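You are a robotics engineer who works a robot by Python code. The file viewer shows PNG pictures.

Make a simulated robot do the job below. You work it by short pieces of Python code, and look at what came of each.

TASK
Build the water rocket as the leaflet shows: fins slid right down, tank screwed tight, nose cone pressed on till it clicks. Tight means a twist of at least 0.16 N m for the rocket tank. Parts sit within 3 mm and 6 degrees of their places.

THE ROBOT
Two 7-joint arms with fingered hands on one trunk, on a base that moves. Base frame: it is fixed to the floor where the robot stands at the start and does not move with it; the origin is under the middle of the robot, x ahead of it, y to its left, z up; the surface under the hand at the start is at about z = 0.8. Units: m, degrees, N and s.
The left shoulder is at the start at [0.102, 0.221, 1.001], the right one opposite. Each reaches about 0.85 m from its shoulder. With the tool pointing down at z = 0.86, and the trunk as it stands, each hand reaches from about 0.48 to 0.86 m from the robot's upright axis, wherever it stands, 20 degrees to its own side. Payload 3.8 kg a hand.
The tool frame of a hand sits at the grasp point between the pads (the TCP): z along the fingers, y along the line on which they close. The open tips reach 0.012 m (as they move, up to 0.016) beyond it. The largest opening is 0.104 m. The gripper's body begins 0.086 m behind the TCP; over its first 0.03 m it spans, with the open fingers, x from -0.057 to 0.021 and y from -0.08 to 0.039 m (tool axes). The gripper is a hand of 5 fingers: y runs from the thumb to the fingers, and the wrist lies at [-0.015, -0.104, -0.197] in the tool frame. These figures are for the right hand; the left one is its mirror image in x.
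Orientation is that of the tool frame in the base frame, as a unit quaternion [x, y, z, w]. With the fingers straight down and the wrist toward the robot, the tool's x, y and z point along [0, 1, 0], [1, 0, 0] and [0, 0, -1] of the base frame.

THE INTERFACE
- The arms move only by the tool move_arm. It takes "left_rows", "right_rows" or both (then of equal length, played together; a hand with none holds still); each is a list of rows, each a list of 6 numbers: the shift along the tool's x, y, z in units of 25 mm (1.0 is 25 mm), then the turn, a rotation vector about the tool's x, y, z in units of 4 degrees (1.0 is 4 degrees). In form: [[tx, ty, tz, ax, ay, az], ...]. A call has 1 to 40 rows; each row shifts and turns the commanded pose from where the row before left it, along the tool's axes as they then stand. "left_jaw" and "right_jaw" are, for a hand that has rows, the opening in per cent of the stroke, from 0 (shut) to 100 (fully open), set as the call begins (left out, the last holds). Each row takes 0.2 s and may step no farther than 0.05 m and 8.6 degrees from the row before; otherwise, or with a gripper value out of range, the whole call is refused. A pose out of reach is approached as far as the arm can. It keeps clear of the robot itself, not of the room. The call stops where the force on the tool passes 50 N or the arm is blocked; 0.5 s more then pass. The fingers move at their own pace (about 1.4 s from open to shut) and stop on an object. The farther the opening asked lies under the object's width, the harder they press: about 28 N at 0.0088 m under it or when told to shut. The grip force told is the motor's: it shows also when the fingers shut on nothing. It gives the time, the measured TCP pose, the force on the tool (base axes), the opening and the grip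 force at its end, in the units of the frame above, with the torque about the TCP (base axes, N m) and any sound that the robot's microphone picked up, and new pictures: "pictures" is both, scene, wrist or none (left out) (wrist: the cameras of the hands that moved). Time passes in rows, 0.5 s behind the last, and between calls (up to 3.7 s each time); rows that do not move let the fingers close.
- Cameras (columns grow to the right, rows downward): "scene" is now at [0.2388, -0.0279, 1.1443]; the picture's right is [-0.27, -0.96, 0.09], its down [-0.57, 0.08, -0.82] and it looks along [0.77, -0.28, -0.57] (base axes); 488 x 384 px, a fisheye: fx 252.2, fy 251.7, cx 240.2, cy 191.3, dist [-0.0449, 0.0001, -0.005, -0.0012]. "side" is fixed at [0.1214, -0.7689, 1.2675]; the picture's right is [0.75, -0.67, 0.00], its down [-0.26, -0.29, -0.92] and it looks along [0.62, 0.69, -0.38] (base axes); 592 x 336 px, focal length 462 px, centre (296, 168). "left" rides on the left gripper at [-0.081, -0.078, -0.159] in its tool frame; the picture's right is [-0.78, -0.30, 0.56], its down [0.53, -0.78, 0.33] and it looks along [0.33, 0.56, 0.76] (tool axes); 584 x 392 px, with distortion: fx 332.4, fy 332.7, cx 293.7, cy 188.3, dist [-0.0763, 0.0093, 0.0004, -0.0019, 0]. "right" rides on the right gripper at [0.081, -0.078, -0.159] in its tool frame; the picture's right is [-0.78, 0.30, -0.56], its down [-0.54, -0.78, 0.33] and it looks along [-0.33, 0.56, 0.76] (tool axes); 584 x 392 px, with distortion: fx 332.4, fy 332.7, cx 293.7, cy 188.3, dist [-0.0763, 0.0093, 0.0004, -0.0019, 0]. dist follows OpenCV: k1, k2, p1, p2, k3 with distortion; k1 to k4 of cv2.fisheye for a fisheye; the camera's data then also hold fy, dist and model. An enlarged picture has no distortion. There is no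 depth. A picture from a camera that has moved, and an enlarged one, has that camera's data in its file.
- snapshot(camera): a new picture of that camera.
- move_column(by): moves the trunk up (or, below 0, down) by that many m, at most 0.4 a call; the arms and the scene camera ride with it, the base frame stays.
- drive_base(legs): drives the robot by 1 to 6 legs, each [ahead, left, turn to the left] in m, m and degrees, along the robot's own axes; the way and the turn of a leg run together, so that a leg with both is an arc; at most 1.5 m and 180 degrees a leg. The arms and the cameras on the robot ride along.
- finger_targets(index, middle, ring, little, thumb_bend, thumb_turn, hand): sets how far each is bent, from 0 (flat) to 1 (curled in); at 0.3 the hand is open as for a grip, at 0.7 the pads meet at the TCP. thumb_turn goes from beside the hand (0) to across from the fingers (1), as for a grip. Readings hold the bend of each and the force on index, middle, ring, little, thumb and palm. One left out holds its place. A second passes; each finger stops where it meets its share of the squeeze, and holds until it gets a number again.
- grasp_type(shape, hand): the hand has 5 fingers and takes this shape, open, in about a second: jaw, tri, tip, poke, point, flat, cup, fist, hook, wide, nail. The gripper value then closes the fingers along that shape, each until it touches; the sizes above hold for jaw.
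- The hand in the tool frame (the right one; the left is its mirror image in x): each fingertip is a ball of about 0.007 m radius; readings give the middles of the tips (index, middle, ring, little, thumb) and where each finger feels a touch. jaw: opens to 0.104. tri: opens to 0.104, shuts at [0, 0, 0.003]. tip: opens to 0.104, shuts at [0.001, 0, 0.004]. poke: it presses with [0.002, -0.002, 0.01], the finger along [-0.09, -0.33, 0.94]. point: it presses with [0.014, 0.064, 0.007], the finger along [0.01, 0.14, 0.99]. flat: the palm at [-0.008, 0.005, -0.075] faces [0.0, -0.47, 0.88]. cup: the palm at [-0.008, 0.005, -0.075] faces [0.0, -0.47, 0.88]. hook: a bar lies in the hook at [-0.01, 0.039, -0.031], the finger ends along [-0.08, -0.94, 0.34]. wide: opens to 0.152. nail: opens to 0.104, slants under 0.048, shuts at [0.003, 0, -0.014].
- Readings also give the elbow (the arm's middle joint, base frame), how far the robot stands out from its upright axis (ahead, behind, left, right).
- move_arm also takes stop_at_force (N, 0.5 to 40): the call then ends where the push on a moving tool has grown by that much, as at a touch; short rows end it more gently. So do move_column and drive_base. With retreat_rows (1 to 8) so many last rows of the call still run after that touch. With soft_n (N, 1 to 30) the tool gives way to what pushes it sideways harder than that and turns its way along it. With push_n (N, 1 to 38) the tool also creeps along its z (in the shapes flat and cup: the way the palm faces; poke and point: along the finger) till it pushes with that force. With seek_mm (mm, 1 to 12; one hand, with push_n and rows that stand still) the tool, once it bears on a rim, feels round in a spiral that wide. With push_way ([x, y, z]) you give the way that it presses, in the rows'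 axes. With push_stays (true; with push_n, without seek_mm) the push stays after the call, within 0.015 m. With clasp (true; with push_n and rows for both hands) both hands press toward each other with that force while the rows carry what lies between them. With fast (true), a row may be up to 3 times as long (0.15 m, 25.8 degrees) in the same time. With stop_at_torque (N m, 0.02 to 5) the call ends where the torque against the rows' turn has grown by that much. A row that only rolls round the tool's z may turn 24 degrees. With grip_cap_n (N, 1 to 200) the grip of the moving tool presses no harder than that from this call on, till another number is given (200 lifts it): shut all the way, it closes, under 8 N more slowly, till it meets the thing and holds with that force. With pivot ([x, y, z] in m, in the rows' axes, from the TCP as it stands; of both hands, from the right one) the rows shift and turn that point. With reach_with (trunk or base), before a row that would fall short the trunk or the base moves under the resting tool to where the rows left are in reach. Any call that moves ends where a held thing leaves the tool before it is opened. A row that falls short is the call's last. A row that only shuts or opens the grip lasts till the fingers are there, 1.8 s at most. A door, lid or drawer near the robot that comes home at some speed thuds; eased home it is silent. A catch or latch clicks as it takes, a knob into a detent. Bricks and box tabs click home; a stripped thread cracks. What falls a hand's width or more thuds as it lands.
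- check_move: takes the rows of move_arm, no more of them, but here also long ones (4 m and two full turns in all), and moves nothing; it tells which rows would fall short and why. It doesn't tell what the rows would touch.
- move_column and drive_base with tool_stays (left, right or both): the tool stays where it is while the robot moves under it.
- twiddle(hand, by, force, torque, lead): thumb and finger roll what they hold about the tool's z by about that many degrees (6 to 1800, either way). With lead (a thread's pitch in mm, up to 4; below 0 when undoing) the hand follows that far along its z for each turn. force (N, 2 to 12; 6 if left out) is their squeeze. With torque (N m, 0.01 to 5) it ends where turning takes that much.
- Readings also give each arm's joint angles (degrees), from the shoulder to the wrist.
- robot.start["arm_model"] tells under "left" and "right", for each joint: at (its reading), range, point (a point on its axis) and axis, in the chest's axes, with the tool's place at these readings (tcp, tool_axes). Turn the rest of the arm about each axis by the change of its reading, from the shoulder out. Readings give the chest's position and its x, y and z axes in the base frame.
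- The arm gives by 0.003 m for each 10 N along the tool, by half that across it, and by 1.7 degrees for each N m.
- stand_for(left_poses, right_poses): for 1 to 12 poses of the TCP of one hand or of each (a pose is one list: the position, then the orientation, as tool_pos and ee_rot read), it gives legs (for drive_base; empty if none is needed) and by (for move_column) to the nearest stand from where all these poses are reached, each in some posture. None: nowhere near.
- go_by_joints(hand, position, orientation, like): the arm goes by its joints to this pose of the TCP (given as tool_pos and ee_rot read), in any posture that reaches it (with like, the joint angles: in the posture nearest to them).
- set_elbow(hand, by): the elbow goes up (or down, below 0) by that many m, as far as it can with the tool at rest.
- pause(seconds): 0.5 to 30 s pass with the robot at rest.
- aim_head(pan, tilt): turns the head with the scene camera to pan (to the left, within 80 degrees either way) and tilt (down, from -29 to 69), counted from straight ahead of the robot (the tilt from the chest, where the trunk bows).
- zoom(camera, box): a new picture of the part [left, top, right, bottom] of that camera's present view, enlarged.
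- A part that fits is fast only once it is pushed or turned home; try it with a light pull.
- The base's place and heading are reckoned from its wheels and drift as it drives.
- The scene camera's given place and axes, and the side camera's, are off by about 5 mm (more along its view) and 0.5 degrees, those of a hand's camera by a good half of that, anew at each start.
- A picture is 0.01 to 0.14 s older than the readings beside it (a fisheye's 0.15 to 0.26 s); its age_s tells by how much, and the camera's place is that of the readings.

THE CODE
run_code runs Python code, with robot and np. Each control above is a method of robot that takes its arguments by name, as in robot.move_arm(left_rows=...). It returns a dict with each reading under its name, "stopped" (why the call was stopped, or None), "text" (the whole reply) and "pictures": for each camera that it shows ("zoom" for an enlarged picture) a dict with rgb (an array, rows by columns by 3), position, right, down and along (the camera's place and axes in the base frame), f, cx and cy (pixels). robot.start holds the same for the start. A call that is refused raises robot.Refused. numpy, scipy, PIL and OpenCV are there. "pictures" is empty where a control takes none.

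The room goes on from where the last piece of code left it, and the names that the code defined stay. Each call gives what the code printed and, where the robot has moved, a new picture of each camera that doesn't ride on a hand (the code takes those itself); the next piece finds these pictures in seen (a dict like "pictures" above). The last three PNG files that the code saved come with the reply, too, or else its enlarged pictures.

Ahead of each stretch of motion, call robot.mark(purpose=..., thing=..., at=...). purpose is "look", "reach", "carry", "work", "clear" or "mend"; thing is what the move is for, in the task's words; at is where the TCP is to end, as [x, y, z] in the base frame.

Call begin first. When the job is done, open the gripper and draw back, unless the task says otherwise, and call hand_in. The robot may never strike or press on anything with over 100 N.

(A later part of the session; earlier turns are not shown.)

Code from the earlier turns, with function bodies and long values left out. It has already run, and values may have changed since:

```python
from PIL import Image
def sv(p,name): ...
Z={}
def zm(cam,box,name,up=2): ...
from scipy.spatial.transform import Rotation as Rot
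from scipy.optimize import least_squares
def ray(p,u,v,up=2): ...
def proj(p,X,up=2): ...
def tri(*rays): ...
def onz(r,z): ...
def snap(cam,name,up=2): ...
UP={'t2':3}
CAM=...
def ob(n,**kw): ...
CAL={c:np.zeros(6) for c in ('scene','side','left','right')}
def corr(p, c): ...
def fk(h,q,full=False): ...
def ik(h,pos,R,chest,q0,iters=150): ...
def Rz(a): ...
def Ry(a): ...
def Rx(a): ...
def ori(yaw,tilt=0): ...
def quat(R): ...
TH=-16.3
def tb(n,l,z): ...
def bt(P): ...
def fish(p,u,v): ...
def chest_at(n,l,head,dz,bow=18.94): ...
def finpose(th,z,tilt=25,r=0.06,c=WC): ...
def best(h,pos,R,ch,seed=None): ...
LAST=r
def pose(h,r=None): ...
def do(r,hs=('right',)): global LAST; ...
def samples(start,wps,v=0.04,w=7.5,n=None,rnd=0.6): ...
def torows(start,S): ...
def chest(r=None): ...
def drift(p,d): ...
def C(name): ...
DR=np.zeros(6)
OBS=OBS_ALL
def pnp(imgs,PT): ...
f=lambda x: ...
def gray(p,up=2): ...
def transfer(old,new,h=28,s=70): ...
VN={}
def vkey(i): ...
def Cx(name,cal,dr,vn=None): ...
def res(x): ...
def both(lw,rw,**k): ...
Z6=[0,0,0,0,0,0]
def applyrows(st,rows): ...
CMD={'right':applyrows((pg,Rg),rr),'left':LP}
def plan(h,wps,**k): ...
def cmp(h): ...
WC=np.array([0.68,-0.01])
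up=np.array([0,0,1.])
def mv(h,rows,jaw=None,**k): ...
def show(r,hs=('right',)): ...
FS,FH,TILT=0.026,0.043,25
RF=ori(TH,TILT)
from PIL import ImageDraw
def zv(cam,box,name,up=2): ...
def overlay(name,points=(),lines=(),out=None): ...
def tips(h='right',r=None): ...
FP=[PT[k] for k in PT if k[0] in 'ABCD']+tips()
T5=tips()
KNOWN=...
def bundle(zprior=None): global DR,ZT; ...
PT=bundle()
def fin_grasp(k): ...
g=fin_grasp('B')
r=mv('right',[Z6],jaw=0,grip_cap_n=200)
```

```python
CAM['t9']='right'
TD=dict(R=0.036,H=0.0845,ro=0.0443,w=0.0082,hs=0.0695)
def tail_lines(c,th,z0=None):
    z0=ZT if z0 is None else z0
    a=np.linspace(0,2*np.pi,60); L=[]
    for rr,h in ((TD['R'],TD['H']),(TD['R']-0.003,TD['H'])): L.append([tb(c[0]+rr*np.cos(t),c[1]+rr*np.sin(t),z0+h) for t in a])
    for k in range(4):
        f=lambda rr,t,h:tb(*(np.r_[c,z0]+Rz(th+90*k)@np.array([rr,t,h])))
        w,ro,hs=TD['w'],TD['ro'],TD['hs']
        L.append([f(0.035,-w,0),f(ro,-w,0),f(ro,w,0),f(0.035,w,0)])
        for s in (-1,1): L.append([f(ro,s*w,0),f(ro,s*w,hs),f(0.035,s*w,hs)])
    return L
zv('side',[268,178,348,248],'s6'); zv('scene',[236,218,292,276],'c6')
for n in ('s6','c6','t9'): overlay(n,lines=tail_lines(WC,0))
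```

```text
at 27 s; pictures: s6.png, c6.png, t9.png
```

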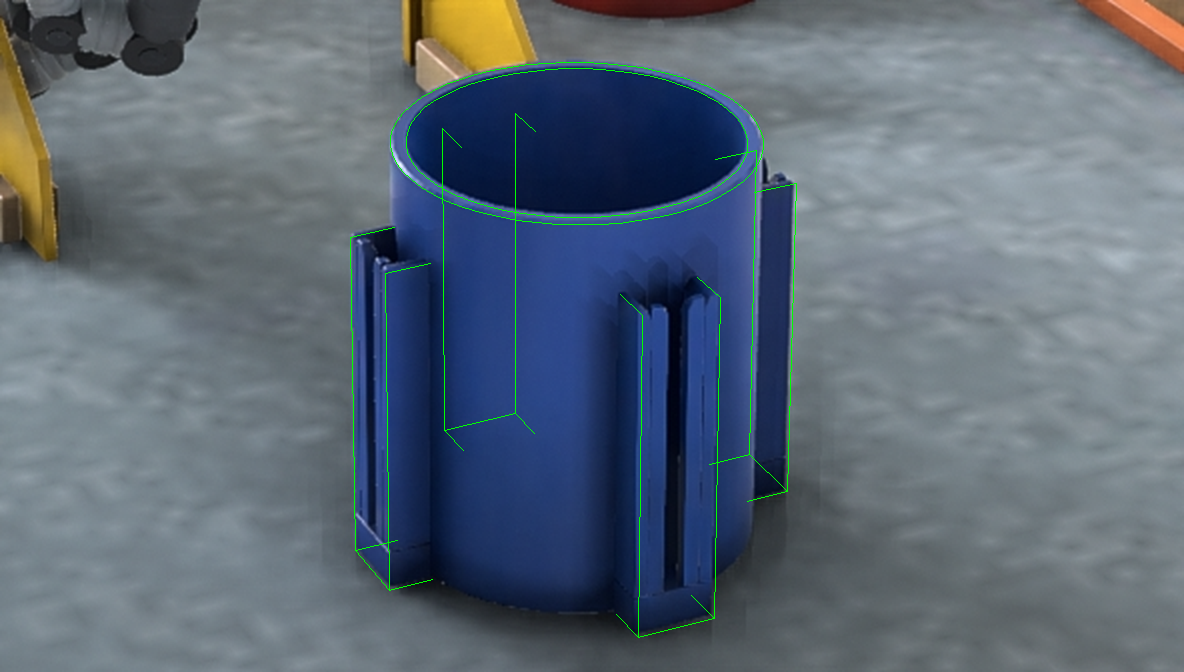

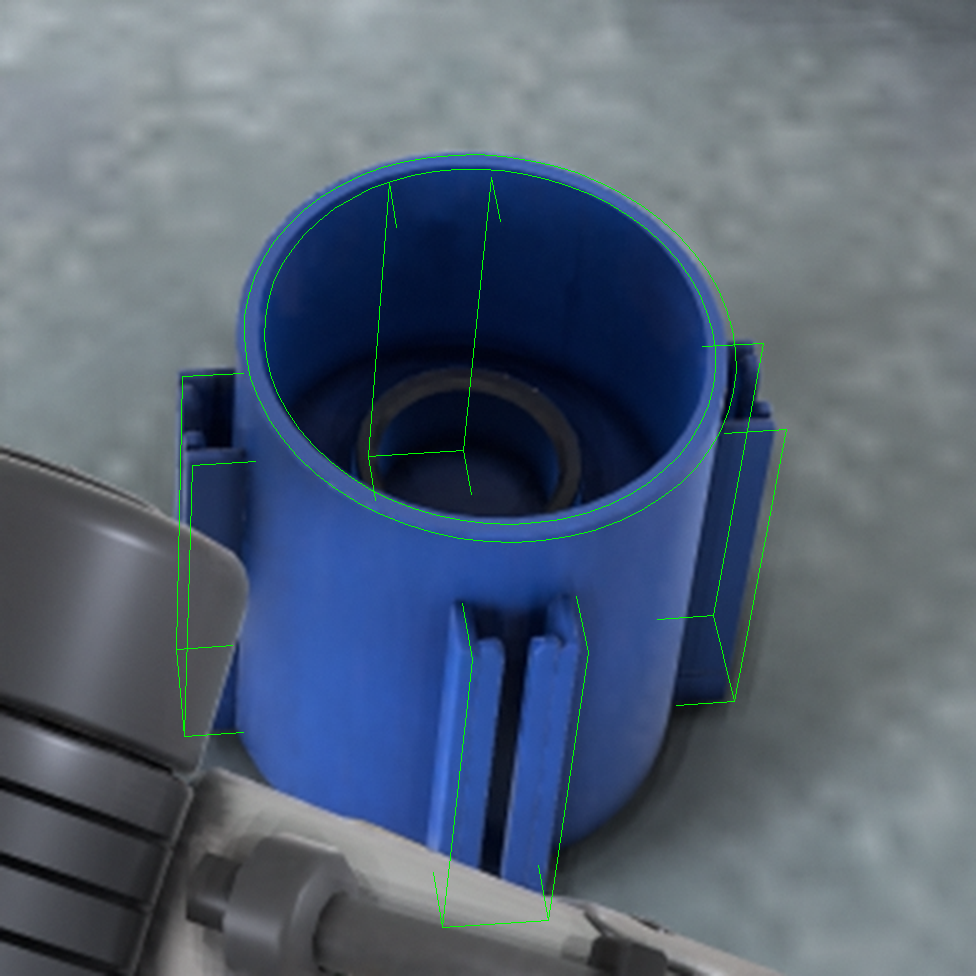

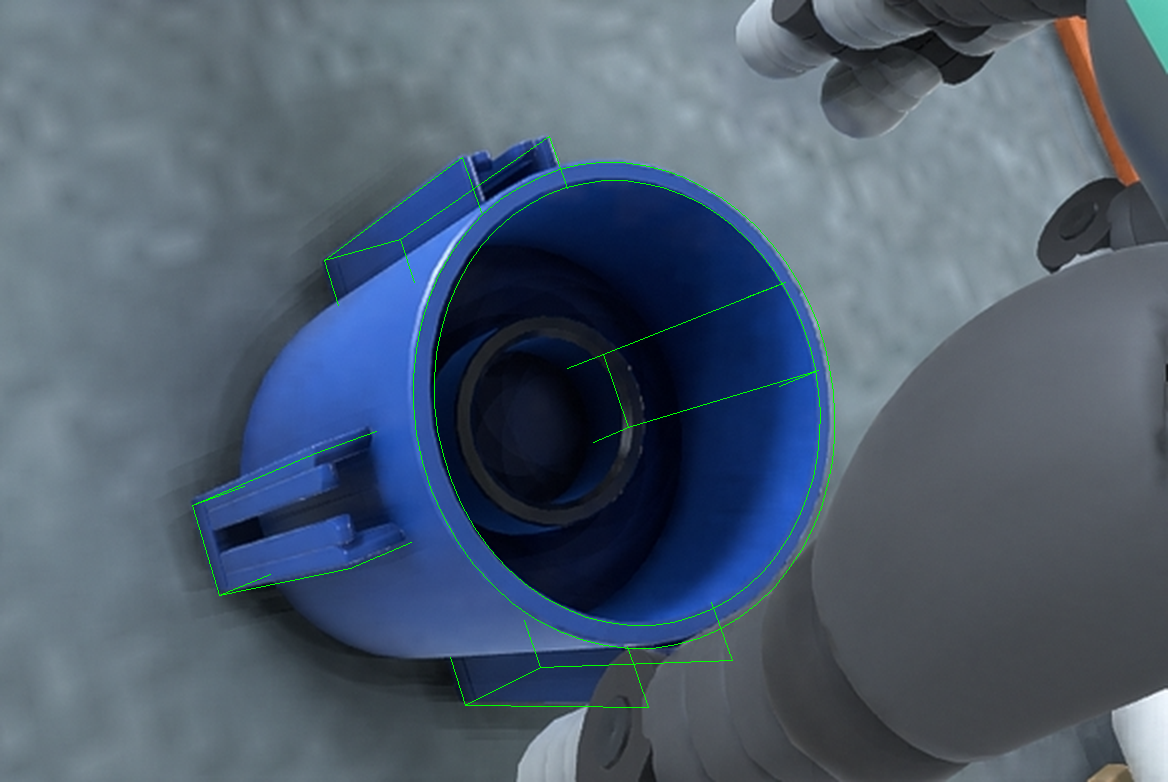

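```python
RS=0.0386
p0=CMD['right'][0]
hov=tb(WC[0]+0.001,WC[1]-RS-0.003-FS,0.9245)
robot.mark(purpose='carry',thing='fin',at=list(hov))
r=mv('right',plan('right',[(p0+0.03*up,RF,0.015),(tb(0.645,0.11,0.955),RF),(tb(0.68,-0.083,0.96),RF),(hov,RF,0.015)])+[Z6]); print(r['right_fingertips'])
zv('right',[190,170,350,330],'r7'); zv('side',[280,155,360,235],'s7'); zv('scene',[250,205,306,263],'c7')
```

```text
t 30.0 stopped None
right pos(table) [ 0.6805 -0.0778  0.9248] y-axis [ 1.    -0.001 -0.002] z-axis [-0.002  0.423 -0.906]
  F [ 0.3 -0.3 -0.2] T [-0.    0.01  0.01] w 0.0 grip 28.1 ff [16.0, 13.0, 0.0, 0.0, 28.9, 0.0] q [ 31.  62. -31. 126.  53. -60.  58.]
  read-cmd mm [-0.5 -0.2  0.3] deg [ 0.06  0.14 -0.07]
[[0.0063, 0.0069, 0.0041], [-0.0088, 0.0033, 0.0044], [-0.0257, -0.0052, -0.0653], [-0.0374, -0.0054, -0.0708], [0.0028, -0.0064, 0.0029]]
at 30 s; pictures: scene, side, r7.png, s7.png, c7.png
```

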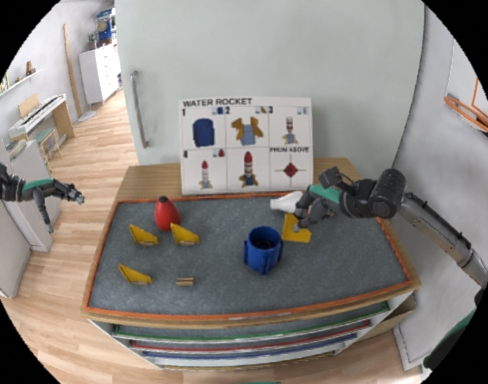

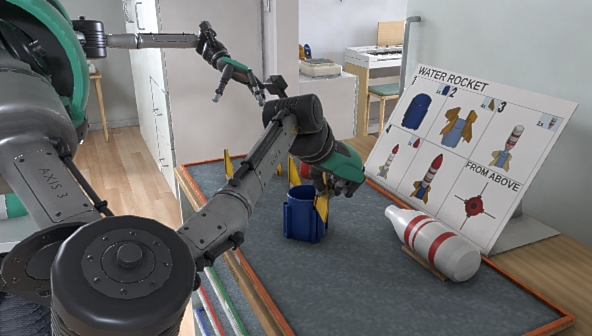

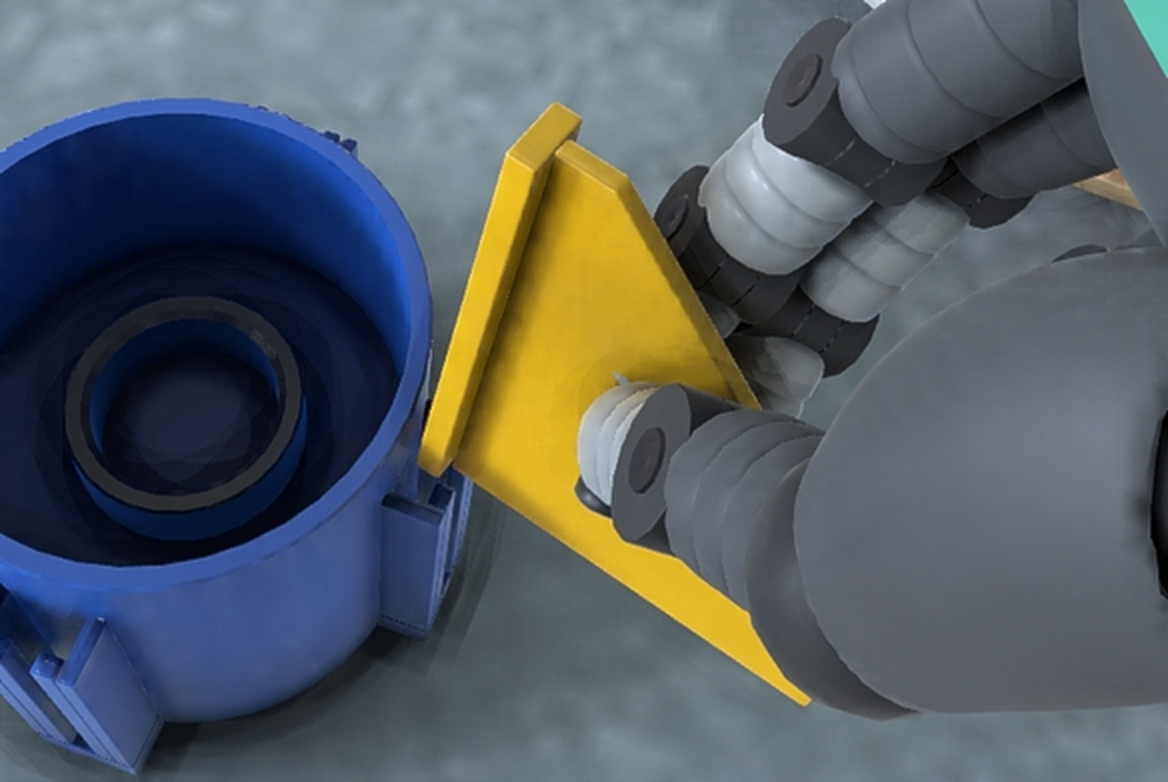

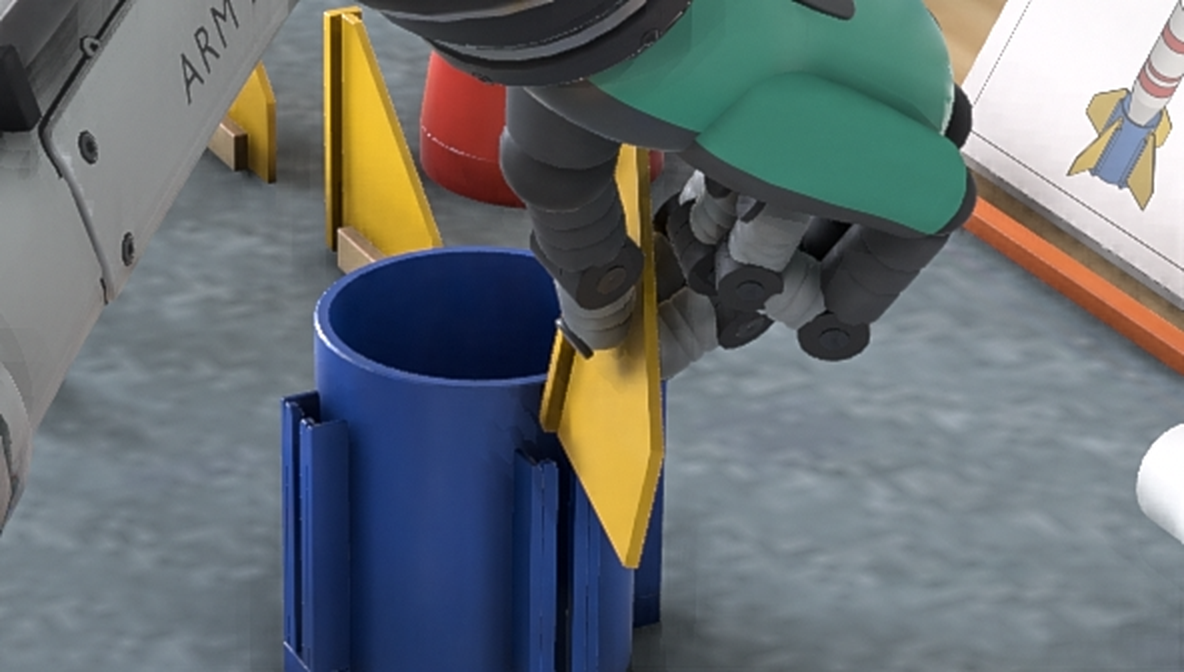

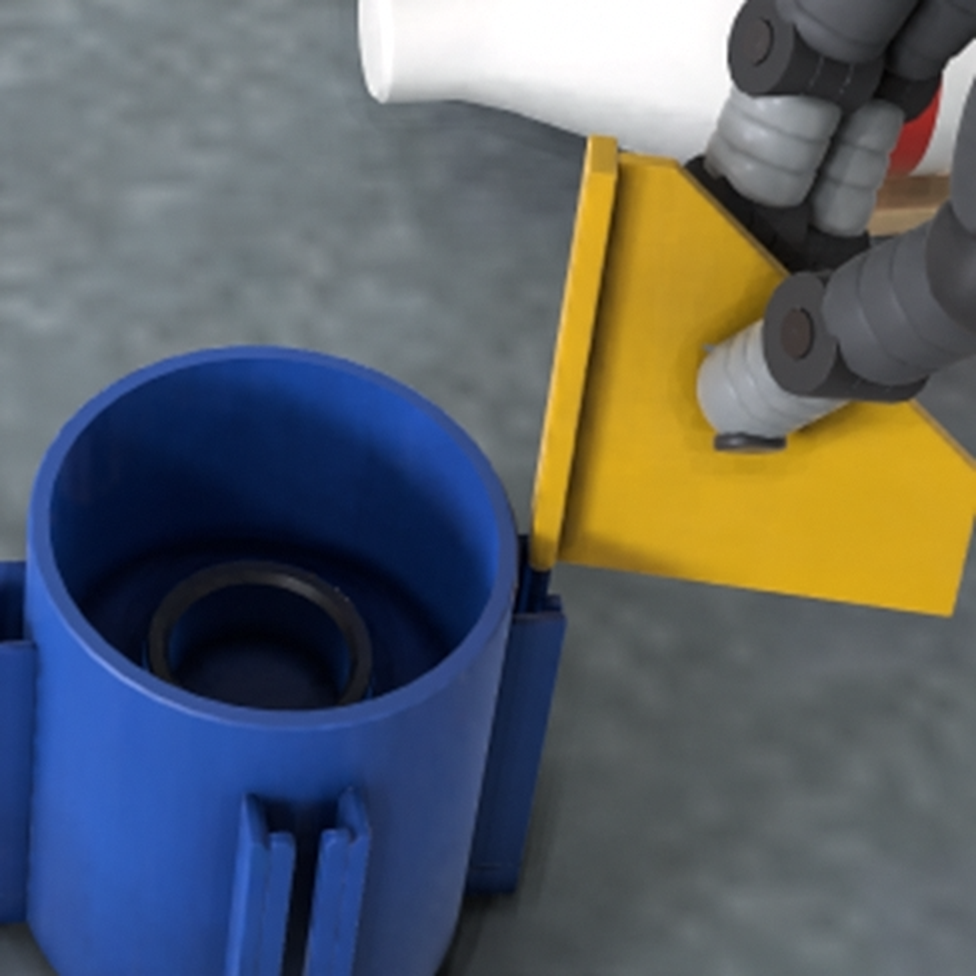

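```python
from scipy.spatial import ConvexHull
from scipy.ndimage import map_coordinates
FD=dict(tw=0.0048,ts=0.002,h0=0.0012,H=0.072,pt=0.0013,s1=0.0103,L=0.0596,ht=0.026)
def fin_parts(D=None):
    D=D or FD
    T=np.array([[s*D['ts'],t*D['tw'],h] for s in(-1,1) for t in(-1,1) for h in (D['h0'],D['H'])])
    P=np.array([[s,t*D['pt'],h] for t in(-1,1) for s,h in [(0,D['h0']),(0,D['H']),(D['s1'],D['H']),(D['L'],D['ht']),(D['L'],0)]])
    return [T,P]
def tail_parts(D=None):
    D=D or TD; a=np.linspace(0,2*np.pi,48,endpoint=False)
    cyl=np.array([[D['R']*np.cos(t),D['R']*np.sin(t),h] for t in a for h in (0,D['H'])])
    box=np.array([[rr,s*D['w'],h] for rr in (0.034,D['ro']) for s in(-1,1) for h in (0,D['hs'])])
    return [cyl]+[box@Rz(90*k).T for k in range(4)]
def member(name,col):
    im=gray(Z[name],UP.get(name,2)).astype(float); B,G,R=im[...,0],im[...,1],im[...,2]; s=(R+G+B)/3+25
    if col=='y': return ((R+G)/2-B)/s-0.42
    if col=='b': return (B-(R+G)/2)/s-0.33
    if col=='r': return (R-(B+G)/2)/s-0.35
def sil(p,up,parts,occ=(),step=7):
    uv=[proj(p,V,up) for V in parts]; H=[ConvexHull(u) for u in uv]; HO=[ConvexHull(proj(p,V,up)) for V in occ]; out=[]
    for k,(u,h) in enumerate(zip(uv,H)):
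        vs=h.vertices
        for i,j in zip(vs,np.roll(vs,-1)):
            e=u[j]-u[i]; L=np.linalg.norm(e)
            if L<2: continue
            nrm=np.array([e[1],-e[0]])/L; m=max(1,int(L/step))
            for f in (np.arange(m)+0.5)/m:
                x=u[i]+f*e
                if any((h2.equations[:,:2]@x+h2.equations[:,2]).max()<3 for k2,h2 in enumerate(H) if k2!=k): continue
                if any((h2.equations[:,:2]@x+h2.equations[:,2]).max()<6 for h2 in HO): continue
                out.append((k,i,j,f,x,nrm))
    return out
def match(M,S,rg):
    out=[]; t=np.arange(-rg,rg+0.1,0.5)
    for k,i,j,f,x,nrm in S:
        P=x+np.outer(t,nrm)
        if P.min()<1 or P[:,0].max()>M.shape[1]-2 or P[:,1].max()>M.shape[0]-2: continue
        v=map_coordinates(M,[P[:,1],P[:,0]],order=1); c=np.where((v[:-1]>0)&(v[1:]<=0))[0]
        if len(c)==0: continue
        c=c[np.argmin(np.abs(t[c]))]; tt=t[c]+0.5*v[c]/(v[c]-v[c+1]); out.append((k,i,j,f,x+tt*nrm,nrm))
    return out
def sres(p,up,parts,Mt):
    if not Mt: return np.zeros(0)
    X=np.array([parts[k][i]*(1-f)+parts[k][j]*f for k,i,j,f,_,_ in Mt])
    return ((proj(p,X,up)-np.array([m[4] for m in Mt]))*np.array([m[5] for m in Mt])).sum(1)
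def place(parts,p,R): return [V@R.T+p for V in parts]
def tailpose(t): return tb(t[0],t[1],ZT),Rz(TH+np.degrees(t[2]))
def drawsil(name,p,objs,out=None):
    up=UP.get(name,2); im=Image.fromarray(np.asarray(p['rgb']).astype('uint8')); im=im.resize((im.width*up,im.height*up),Image.LANCZOS); d=ImageDraw.Draw(im)
    for parts,col in objs:
        for V in parts:
            u=proj(p,V,up); vs=ConvexHull(u).vertices; d.line([tuple(a) for a in u[np.r_[vs,vs[0]]]],fill=col)
    im.save((out or name)+'.png')
# the tail's own sizes, each view with its own small aiming error
views=['t1','t2','t3','t8','t9','s6','c6']; grp=[0,0,0,0,1,1,1]; keys=list(TD)
x=np.r_[[TD[k] for k in keys],0.6645,-0.247,np.radians(6),0.68,-0.01,0,np.zeros(6*len(views))]
MB={v:member(v,'b') for v in views}
def unpack(x):
    D=dict(zip(keys,x[:5])); return [(corr(C(v),x[11+6*i:17+6*i]),place(tail_parts(D),*tailpose(x[5+3*g:8+3*g]))) for i,(v,g) in enumerate(zip(views,grp))]
for rg in (22,12,6,4):
    Mt=[match(MB[v],sil(p,UP.get(v,2),P,step=12),rg) for v,(p,P) in zip(views,unpack(x))]
    def res(x): return np.concatenate([sres(p,UP.get(v,2),P,m)/1.5 for v,(p,P),m in zip(views,unpack(x),Mt)]+[(x[11:].reshape(-1,6)/np.array([0.0005]*3+[0.002]*3)).ravel()])
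    s=least_squares(res,x,x_scale=0.001,loss='cauchy',f_scale=1.5,max_nfev=12); x=s.x
print(dict(zip(keys,np.round(x[:5]*1000,2))),x[5:11],[len(m) for m in Mt],np.median(np.abs(s.fun)))
TD=dict(zip(keys,x[:5])); TAIL=x[8:11].copy()
for v,(p,P) in list(zip(views,unpack(x)))[4:]: drawsil(v,p,[(P,(0,255,0))])
```

```text
{'R': np.float64(35.78), 'H': np.float64(84.41), 'ro': np.float64(43.76), 'w': np.float64(8.46), 'hs': np.float64(69.26)} [ 0.6638 -0.2467  0.1118  0.6802 -0.0094 -0.0002] [175, 196, 154, 102, 132, 124, 125] 0.29154167558008126
at 30 s; pictures: t9.png, s6.png, c6.png
```

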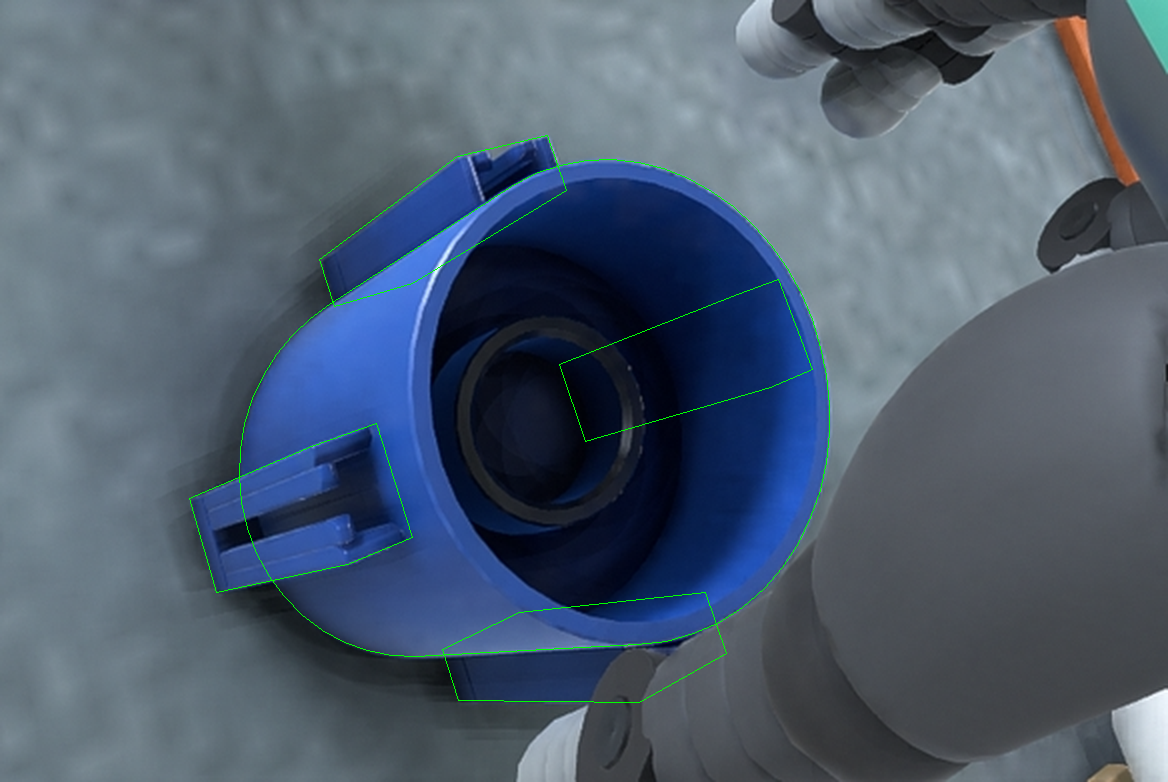

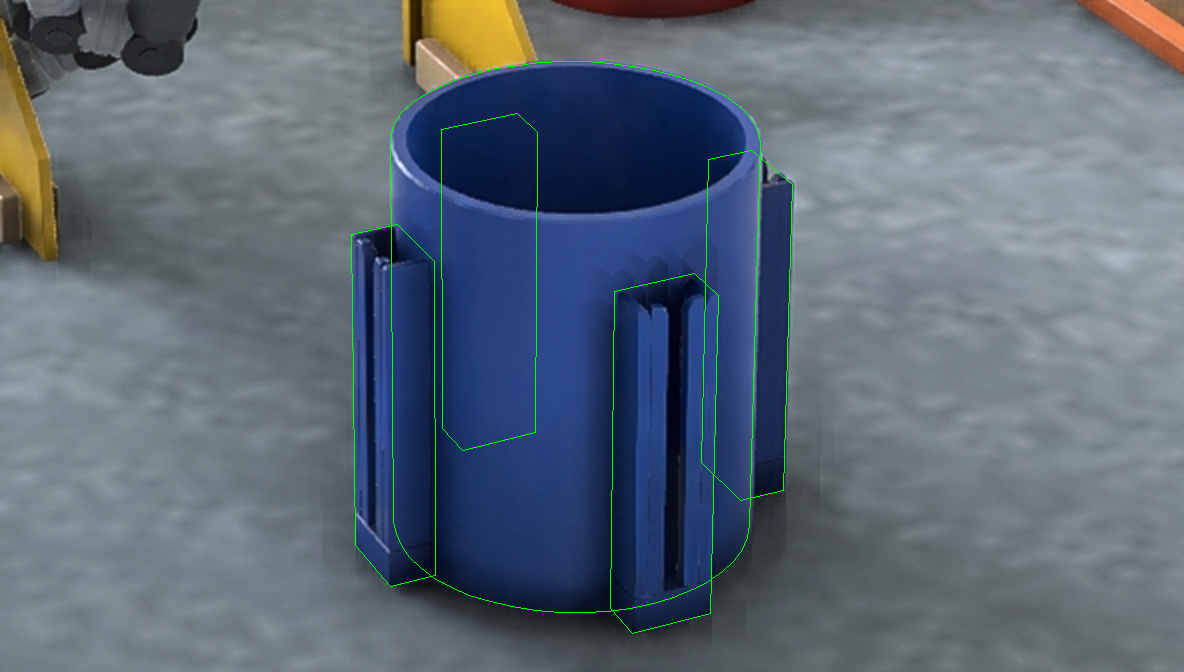

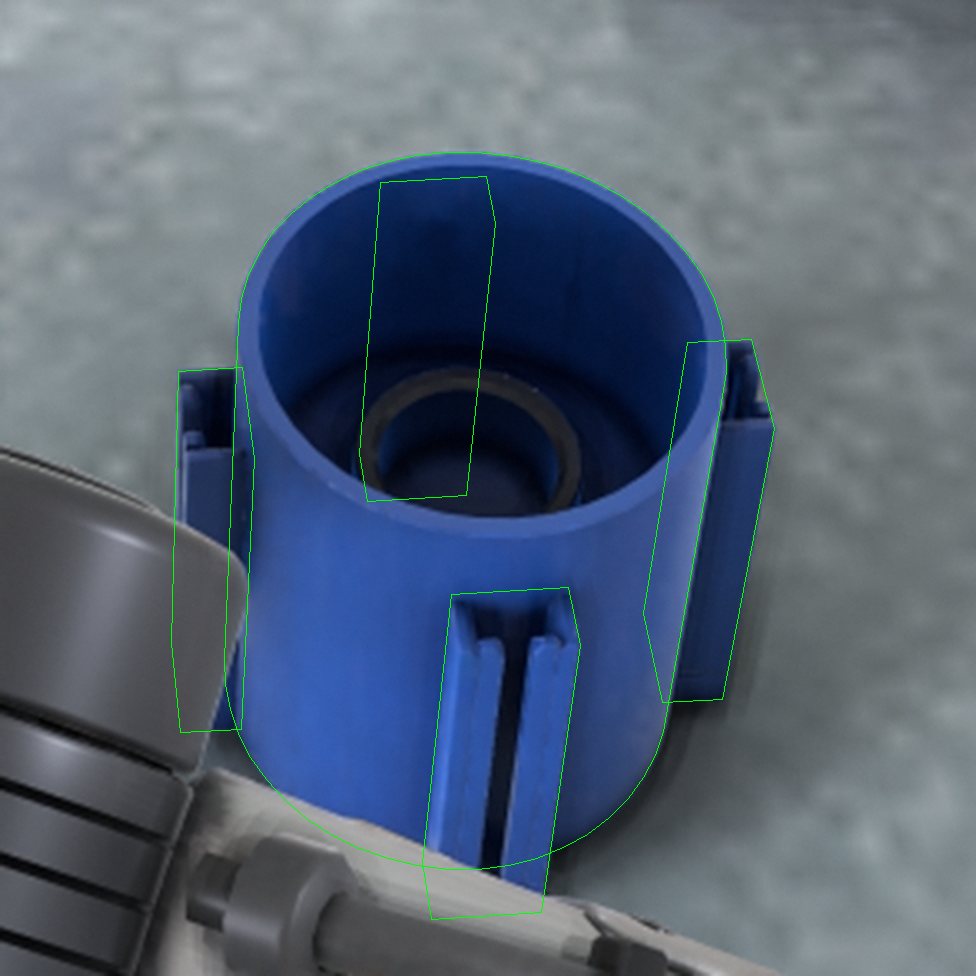

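```python
R270=Rz(TH-90)   # fin axes (out, across, up) for a fin pointing right
def finpose6(f): return tb(*f[:3]),Rz(TH)@Rot.from_rotvec(f[3:6]).as_matrix()@Rz(-90)
def fit_scene(views,f0,t0,rgs=(20,10,5,4),dims=False,picks=None,placed=(),tsig=(0.003,0.003,0.06),draw=True,fin=True):
    fk_=list(FD); nv=len(views)
    x=np.r_[f0,t0,[FD[k] for k in fk_],np.zeros(6*nv)]; x0=x.copy()
    MY={v:member(v,'y') for v in views}; MB={v:member(v,'b') for v in views}
    def un(x):
        D=dict(zip(fk_,x[9:17])); return [corr(C(v),x[17+6*i:23+6*i]) for i,v in enumerate(views)],place(fin_parts(D),*finpose6(x)),place(tail_parts(),*tailpose(x[6:9])),D
    def pri(x): return [(x[17:].reshape(-1,6)/np.array([0.0007]*3+[0.003]*3)).ravel(),(x[6:9]-x0[6:9])/np.array(tsig),(x[9:17]-x0[9:17])/(0.0004 if dims else 1e-5),(x[:6]-x0[:6])/np.array([.02]*3+[.5]*3)]
    if picks:
        def res(x):
            P,F,T,D=un(x); p,R=finpose6(x)
            return np.concatenate([(proj(P[views.index(v)],p+R@np.array(X)/1000,UP.get(v,2))[0]-u)/3 for v,X,u in picks]+pri(x))
        x=least_squares(res,x,x_scale=0.001).x; print('picks',np.round(res(x)[:2*len(picks)]*3))
    for rg in rgs:
        P,F,T,D=un(x)
        occ=(F if fin else [])+[V for k in placed for V in place(fin_parts(),*slotpose(x[6:9],k))]
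        My=[match(MY[v],sil(p,UP.get(v,2),F),rg) if fin else [] for v,p in zip(views,P)]
        Mb=[match(MB[v],sil(p,UP.get(v,2),T,occ=occ,step=10),rg) for v,p in zip(views,P)]
        def res(x):
            P,F,T,D=un(x)
            return np.concatenate([sres(p,UP.get(v,2),F,m)/1.5 for v,p,m in zip(views,P,My)]+[sres(p,UP.get(v,2),T,m)/1.5 for v,p,m in zip(views,P,Mb)]+pri(x))
        s=least_squares(res,x,x_scale=0.001,loss='cauchy',f_scale=1.5,max_nfev=15); x=s.x
    P,F,T,D=un(x)
    print('matches',[len(m) for m in My],[len(m) for m in Mb],'med',round(np.median(np.abs(s.fun)),2),'tail',np.round(x[6:8],4),round(np.degrees(x[8]),2))
    if fin: print('fin',np.round(x[:3],4),np.round(np.degrees(x[3:6]),2))
    if dims: print({k:round(v*1000,2) for k,v in D.items()})
    if draw:
        for v,p in zip(views,P): drawsil(v,p,[(T,(0,255,0))]+([(F,(255,0,0))] if fin else []))
    return x[:6],x[6:9],D
def slotpose(t,k,h=0.0072):
    p,R=tailpose(t); Rk=R@Rz(90*k); return p+Rk@np.array([RS,0,h]),Rk
picks=[('r7',(-2,-4.8,72),(504,153)),('r7',(2,-4.8,72),(534,172)),('r7',(-2,4.8,72),(556,101)),('r7',(2,4.8,72),(582,119)),('r7',(-2,-4.8,1.2),(419,466)),('r7',(2,-4.8,1.2),(439,478)),('r7',(59.6,-1.3,0),(806,707)),
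('s7',(-2,-4.8,1.2),(540,428)),('s7',(59.6,-1.3,0),(623,568)),('s7',(59.6,1.3,26),(664,450)),('c7',(-2,-4.8,72),(585,172)),('c7',(2,4.8,72),(617,137)),('c7',(-2,-4.8,1.2),(530,567)),('c7',(59.6,-1.3,0),(951,616))]
FIN,TAIL,D=fit_scene(['r7','s7','c7'],np.array([0.68,-0.0516,0.8815,0,0,0]),TAIL,picks=picks,dims=True)
```

```text
picks [ 0. -1.  1. -0. -3. -1.  1.  0. -1. -1.  3.  3. -1.  1.  0. -3.  1.  1. -1.  3.  1.  1. -1.  1. -1. -1.  1. -1.]
matches [173, 94, 178] [95, 74, 105] med 0.26 tail [ 0.6807 -0.0087] 0.3
fin [ 0.6803 -0.0494  0.8831] [  1.4   10.52 -13.78]
{'tw': np.float64(4.85), 'ts': np.float64(1.68), 'h0': np.float64(0.72), 'H': np.float64(71.91), 'pt': np.float64(1.31), 's1': np.float64(9.94), 'L': np.float64(59.88), 'ht': np.float64(25.46)}
at 30 s; pictures: r7.png, s7.png, c7.png
```

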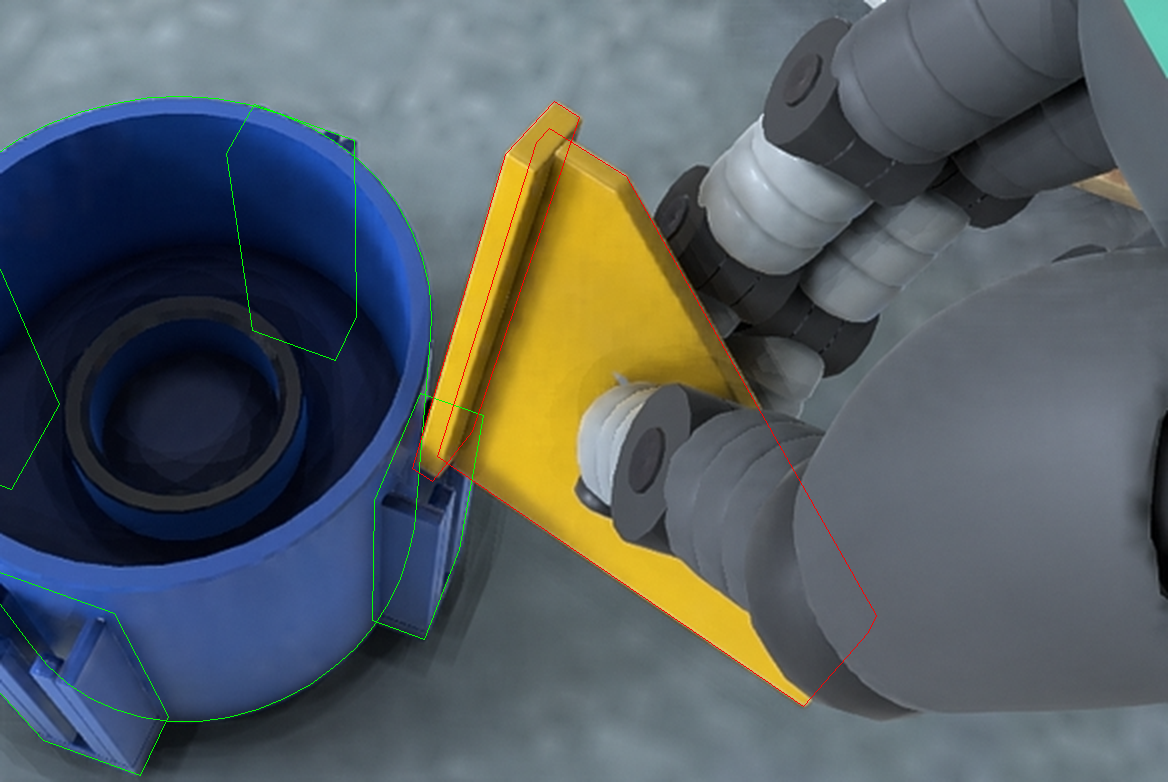

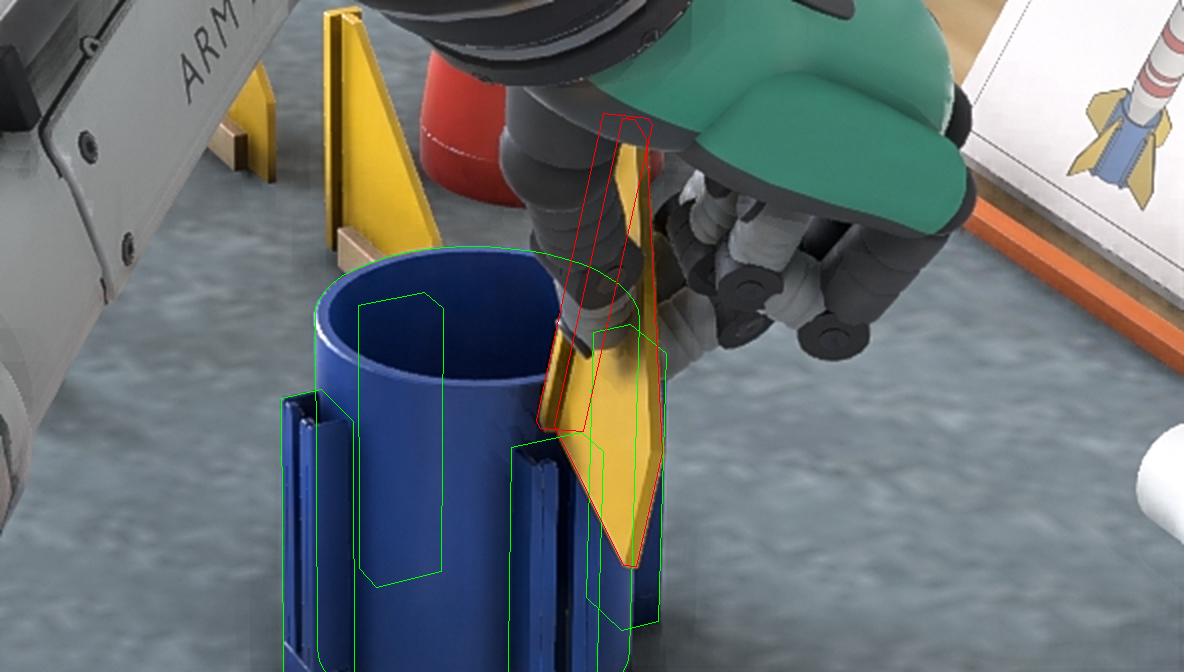

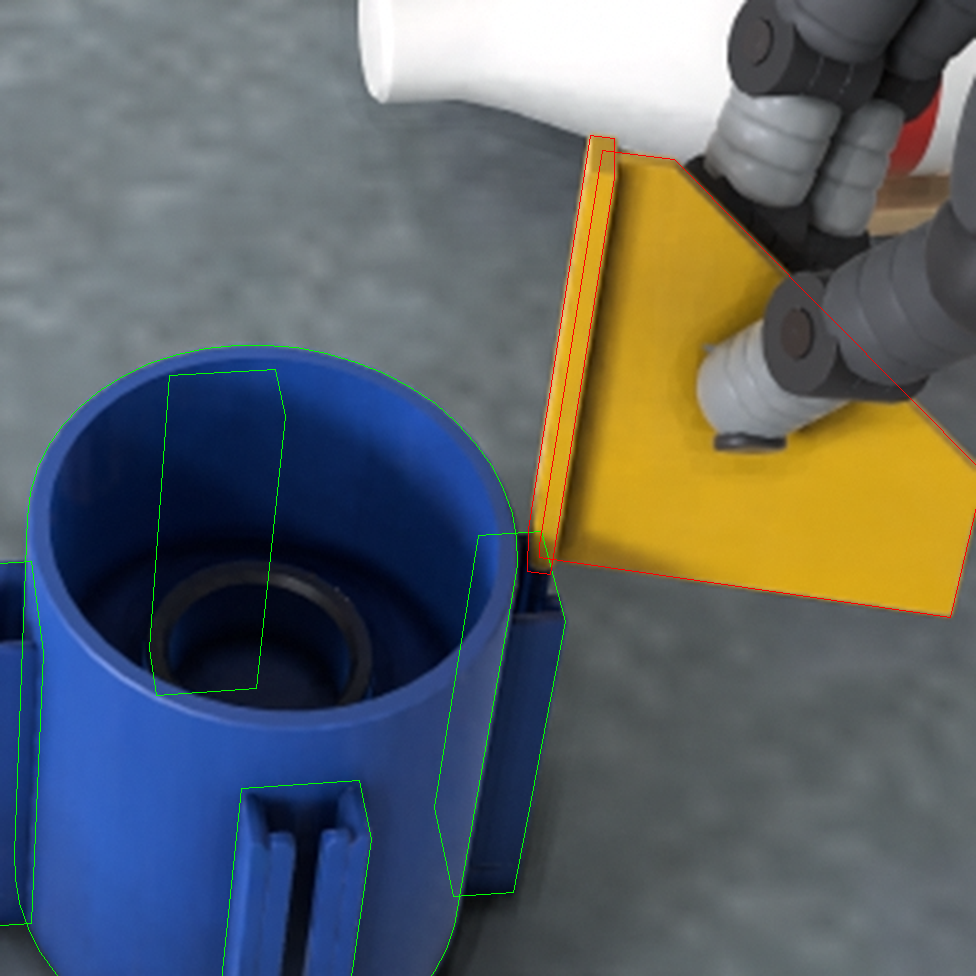

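```python
FD=dict(D); RS=0.0384
def hand_for(target,f=None):
    pf,Rf=finpose6(FIN if f is None else f); pt,Rt=target; dR=Rt@Rf.T; p,R=CMD['right']
    return pt+dR@(p-pf),dR@R
def fin_of(target):
    pt,Rt=target; return np.r_[bt(pt),Rot.from_matrix(Rz(-TH)@Rt@Rz(90)).as_rotvec()]
def views3(tag):
    zv('right',[190,170,350,330],'r'+tag); zv('side',[280,155,360,235],'s'+tag); zv('scene',[248,205,310,267],'c'+tag); return [a+tag for a in 'rsc']
def rel(k=3):
    p,R=slotpose(TAIL,k,0); pf,Rf=finpose6(FIN); print('fin vs slot: out,across,up mm',np.round(1000*R.T@(pf-p),1),'roll,pitch,yaw',np.round(np.degrees(Rot.from_matrix(R.T@Rf).as_rotvec()),1))
tg=slotpose(TAIL,3,0.0725)
H=hand_for(tg); print(bt(H[0]))
r=mv('right',plan('right',[(H[0],H[1],0.004)],w=5)+[Z6]); print(r['right_fingertips'])
FIN,TAIL,_=fit_scene(views3('8'),fin_of(tg),TAIL); rel()
```

```text
[ 0.6807 -0.0742  0.9226]
t 31.6 stopped None
right pos(table) [ 0.6792 -0.0742  0.9223] y-axis [0.955 0.242 0.174] z-axis [ 0.063  0.407 -0.911]
  F [0.  0.2 0.2] T [ 0.01 -0.01  0.04] w 0.0 grip 28.2 ff [15.2, 15.2, 0.0, 0.0, 30.5, 0.0] q [ 27.  67. -31. 125.  58. -44.  40.]
  read-cmd mm [-1.5 -0.  -0.3] deg [-0.11  0.21 -0.13]
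[[0.0063, 0.0069, 0.0041], [-0.0077, 0.0044, 0.0034], [-0.0257, -0.0052, -0.0653], [-0.0374, -0.0054, -0.0708], [0.0001, -0.0061, 0.0031]]
matches [160, 96, 149] [101, 65, 99] med 0.36 tail [ 0.6788 -0.0108] 0.05
fin [ 0.6773 -0.0494  0.8823] [-0.22 -0.61  2.85]
fin vs slot: out,across,up mm [ 0.1 -1.5 74.4] roll,pitch,yaw [ 0.6 -0.2  2.8]
at 32 s; pictures: scene, side, r8.png, s8.png, c8.png
```

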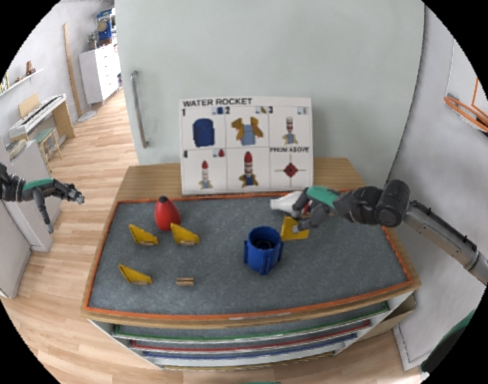

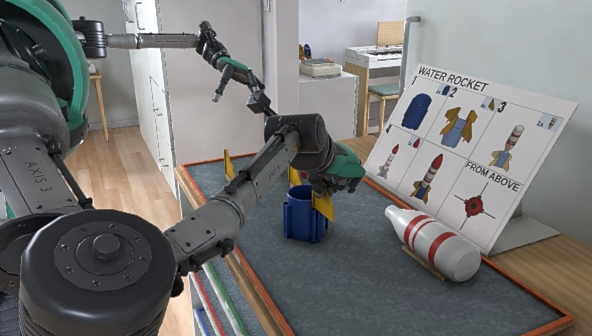

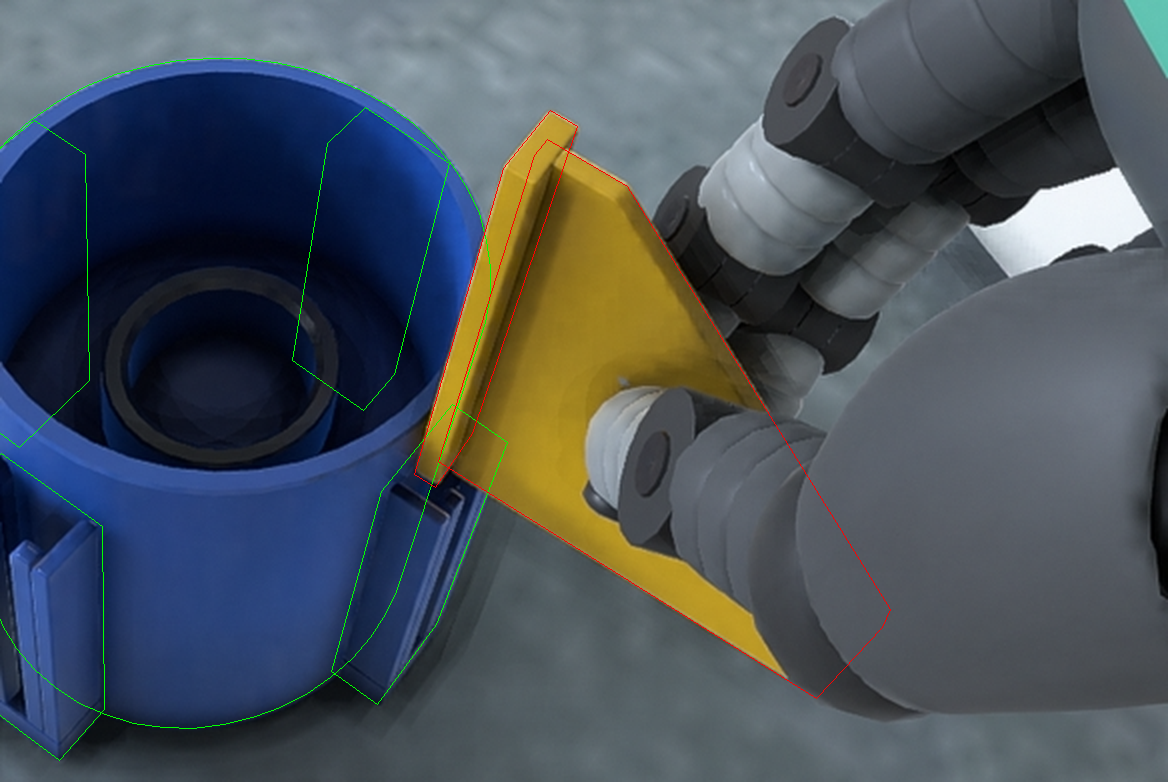

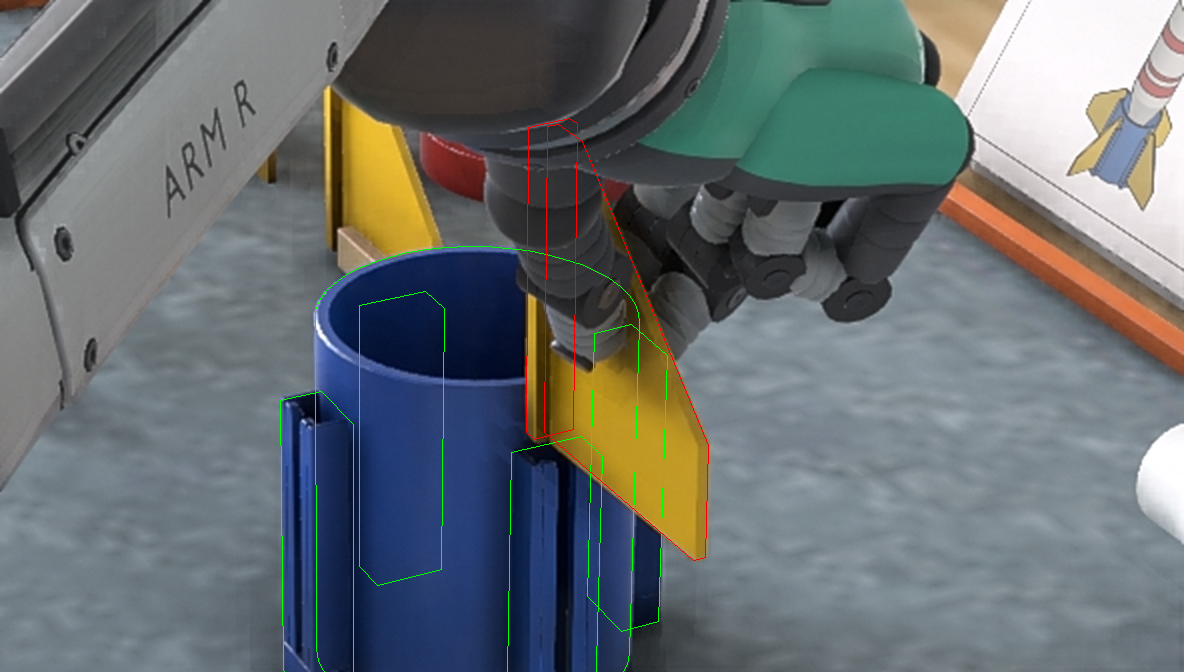

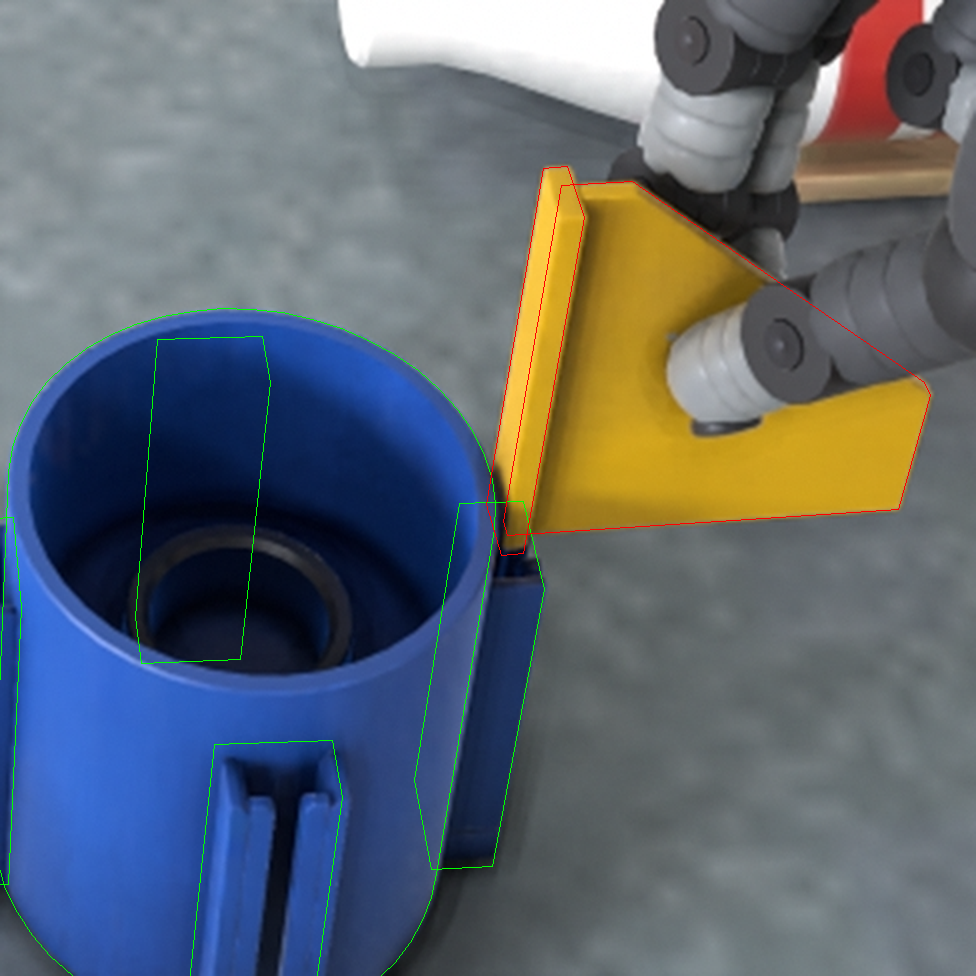

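```python
tg=slotpose(TAIL,3,0.0715); tg=(tg[0]+tg[1]@np.array([0,0.0003,0]),tg[1])
H=hand_for(tg)
robot.mark(purpose='work',thing='fin',at=list(H[0]-0.065*up))
rows=plan('right',[(H[0],H[1],0.003)],n=2)+torows(H,[(H[0]-0.003*i*up,H[1]) for i in range(1,6)])
r=mv('right',rows,stop_at_force=5); print(r['right_fingertips'])
def fin_now(H0,tg):
    p,R=CMD['right']; dR=R@H0[1].T; return fin_of((p+dR@(tg[0]-H0[0]),dR@tg[1]))
FIN,TAIL,_=fit_scene(views3('9'),fin_now(H,tg),TAIL); rel()
```

```text
t 33.5 stopped None
right pos(table) [ 0.6823 -0.0748  0.9036] y-axis [0.966 0.199 0.166] z-axis [ 0.072  0.412 -0.908]
  F [-0.1  0.3  0. ] T [ 0.02 -0.01  0.  ] w 0.0 grip 27.7 ff [13.8, 16.2, 0.1, 0.0, 29.9, 0.1] q [ 25.  66. -32. 124.  53. -44.  44.]
  read-cmd mm [ 0.6 -0.4 -1. ] deg [0.2  0.17 0.16]
[[0.0063, 0.0069, 0.0041], [-0.0077, 0.0044, 0.0034], [-0.0257, -0.0052, -0.0653], [-0.0374, -0.0054, -0.0708], [0.0004, -0.0064, 0.0027]]
matches [140, 89, 123] [92, 55, 99] med 0.23 tail [ 0.6793 -0.0083] -0.03
fin [ 0.679  -0.0464  0.862 ] [ 0.9  -0.46  4.78]
fin vs slot: out,across,up mm [-0.3 -0.4 54. ] roll,pitch,yaw [0.5 0.9 4.8]
at 33 s; pictures: scene, side, r9.png, s9.png, c9.png
```

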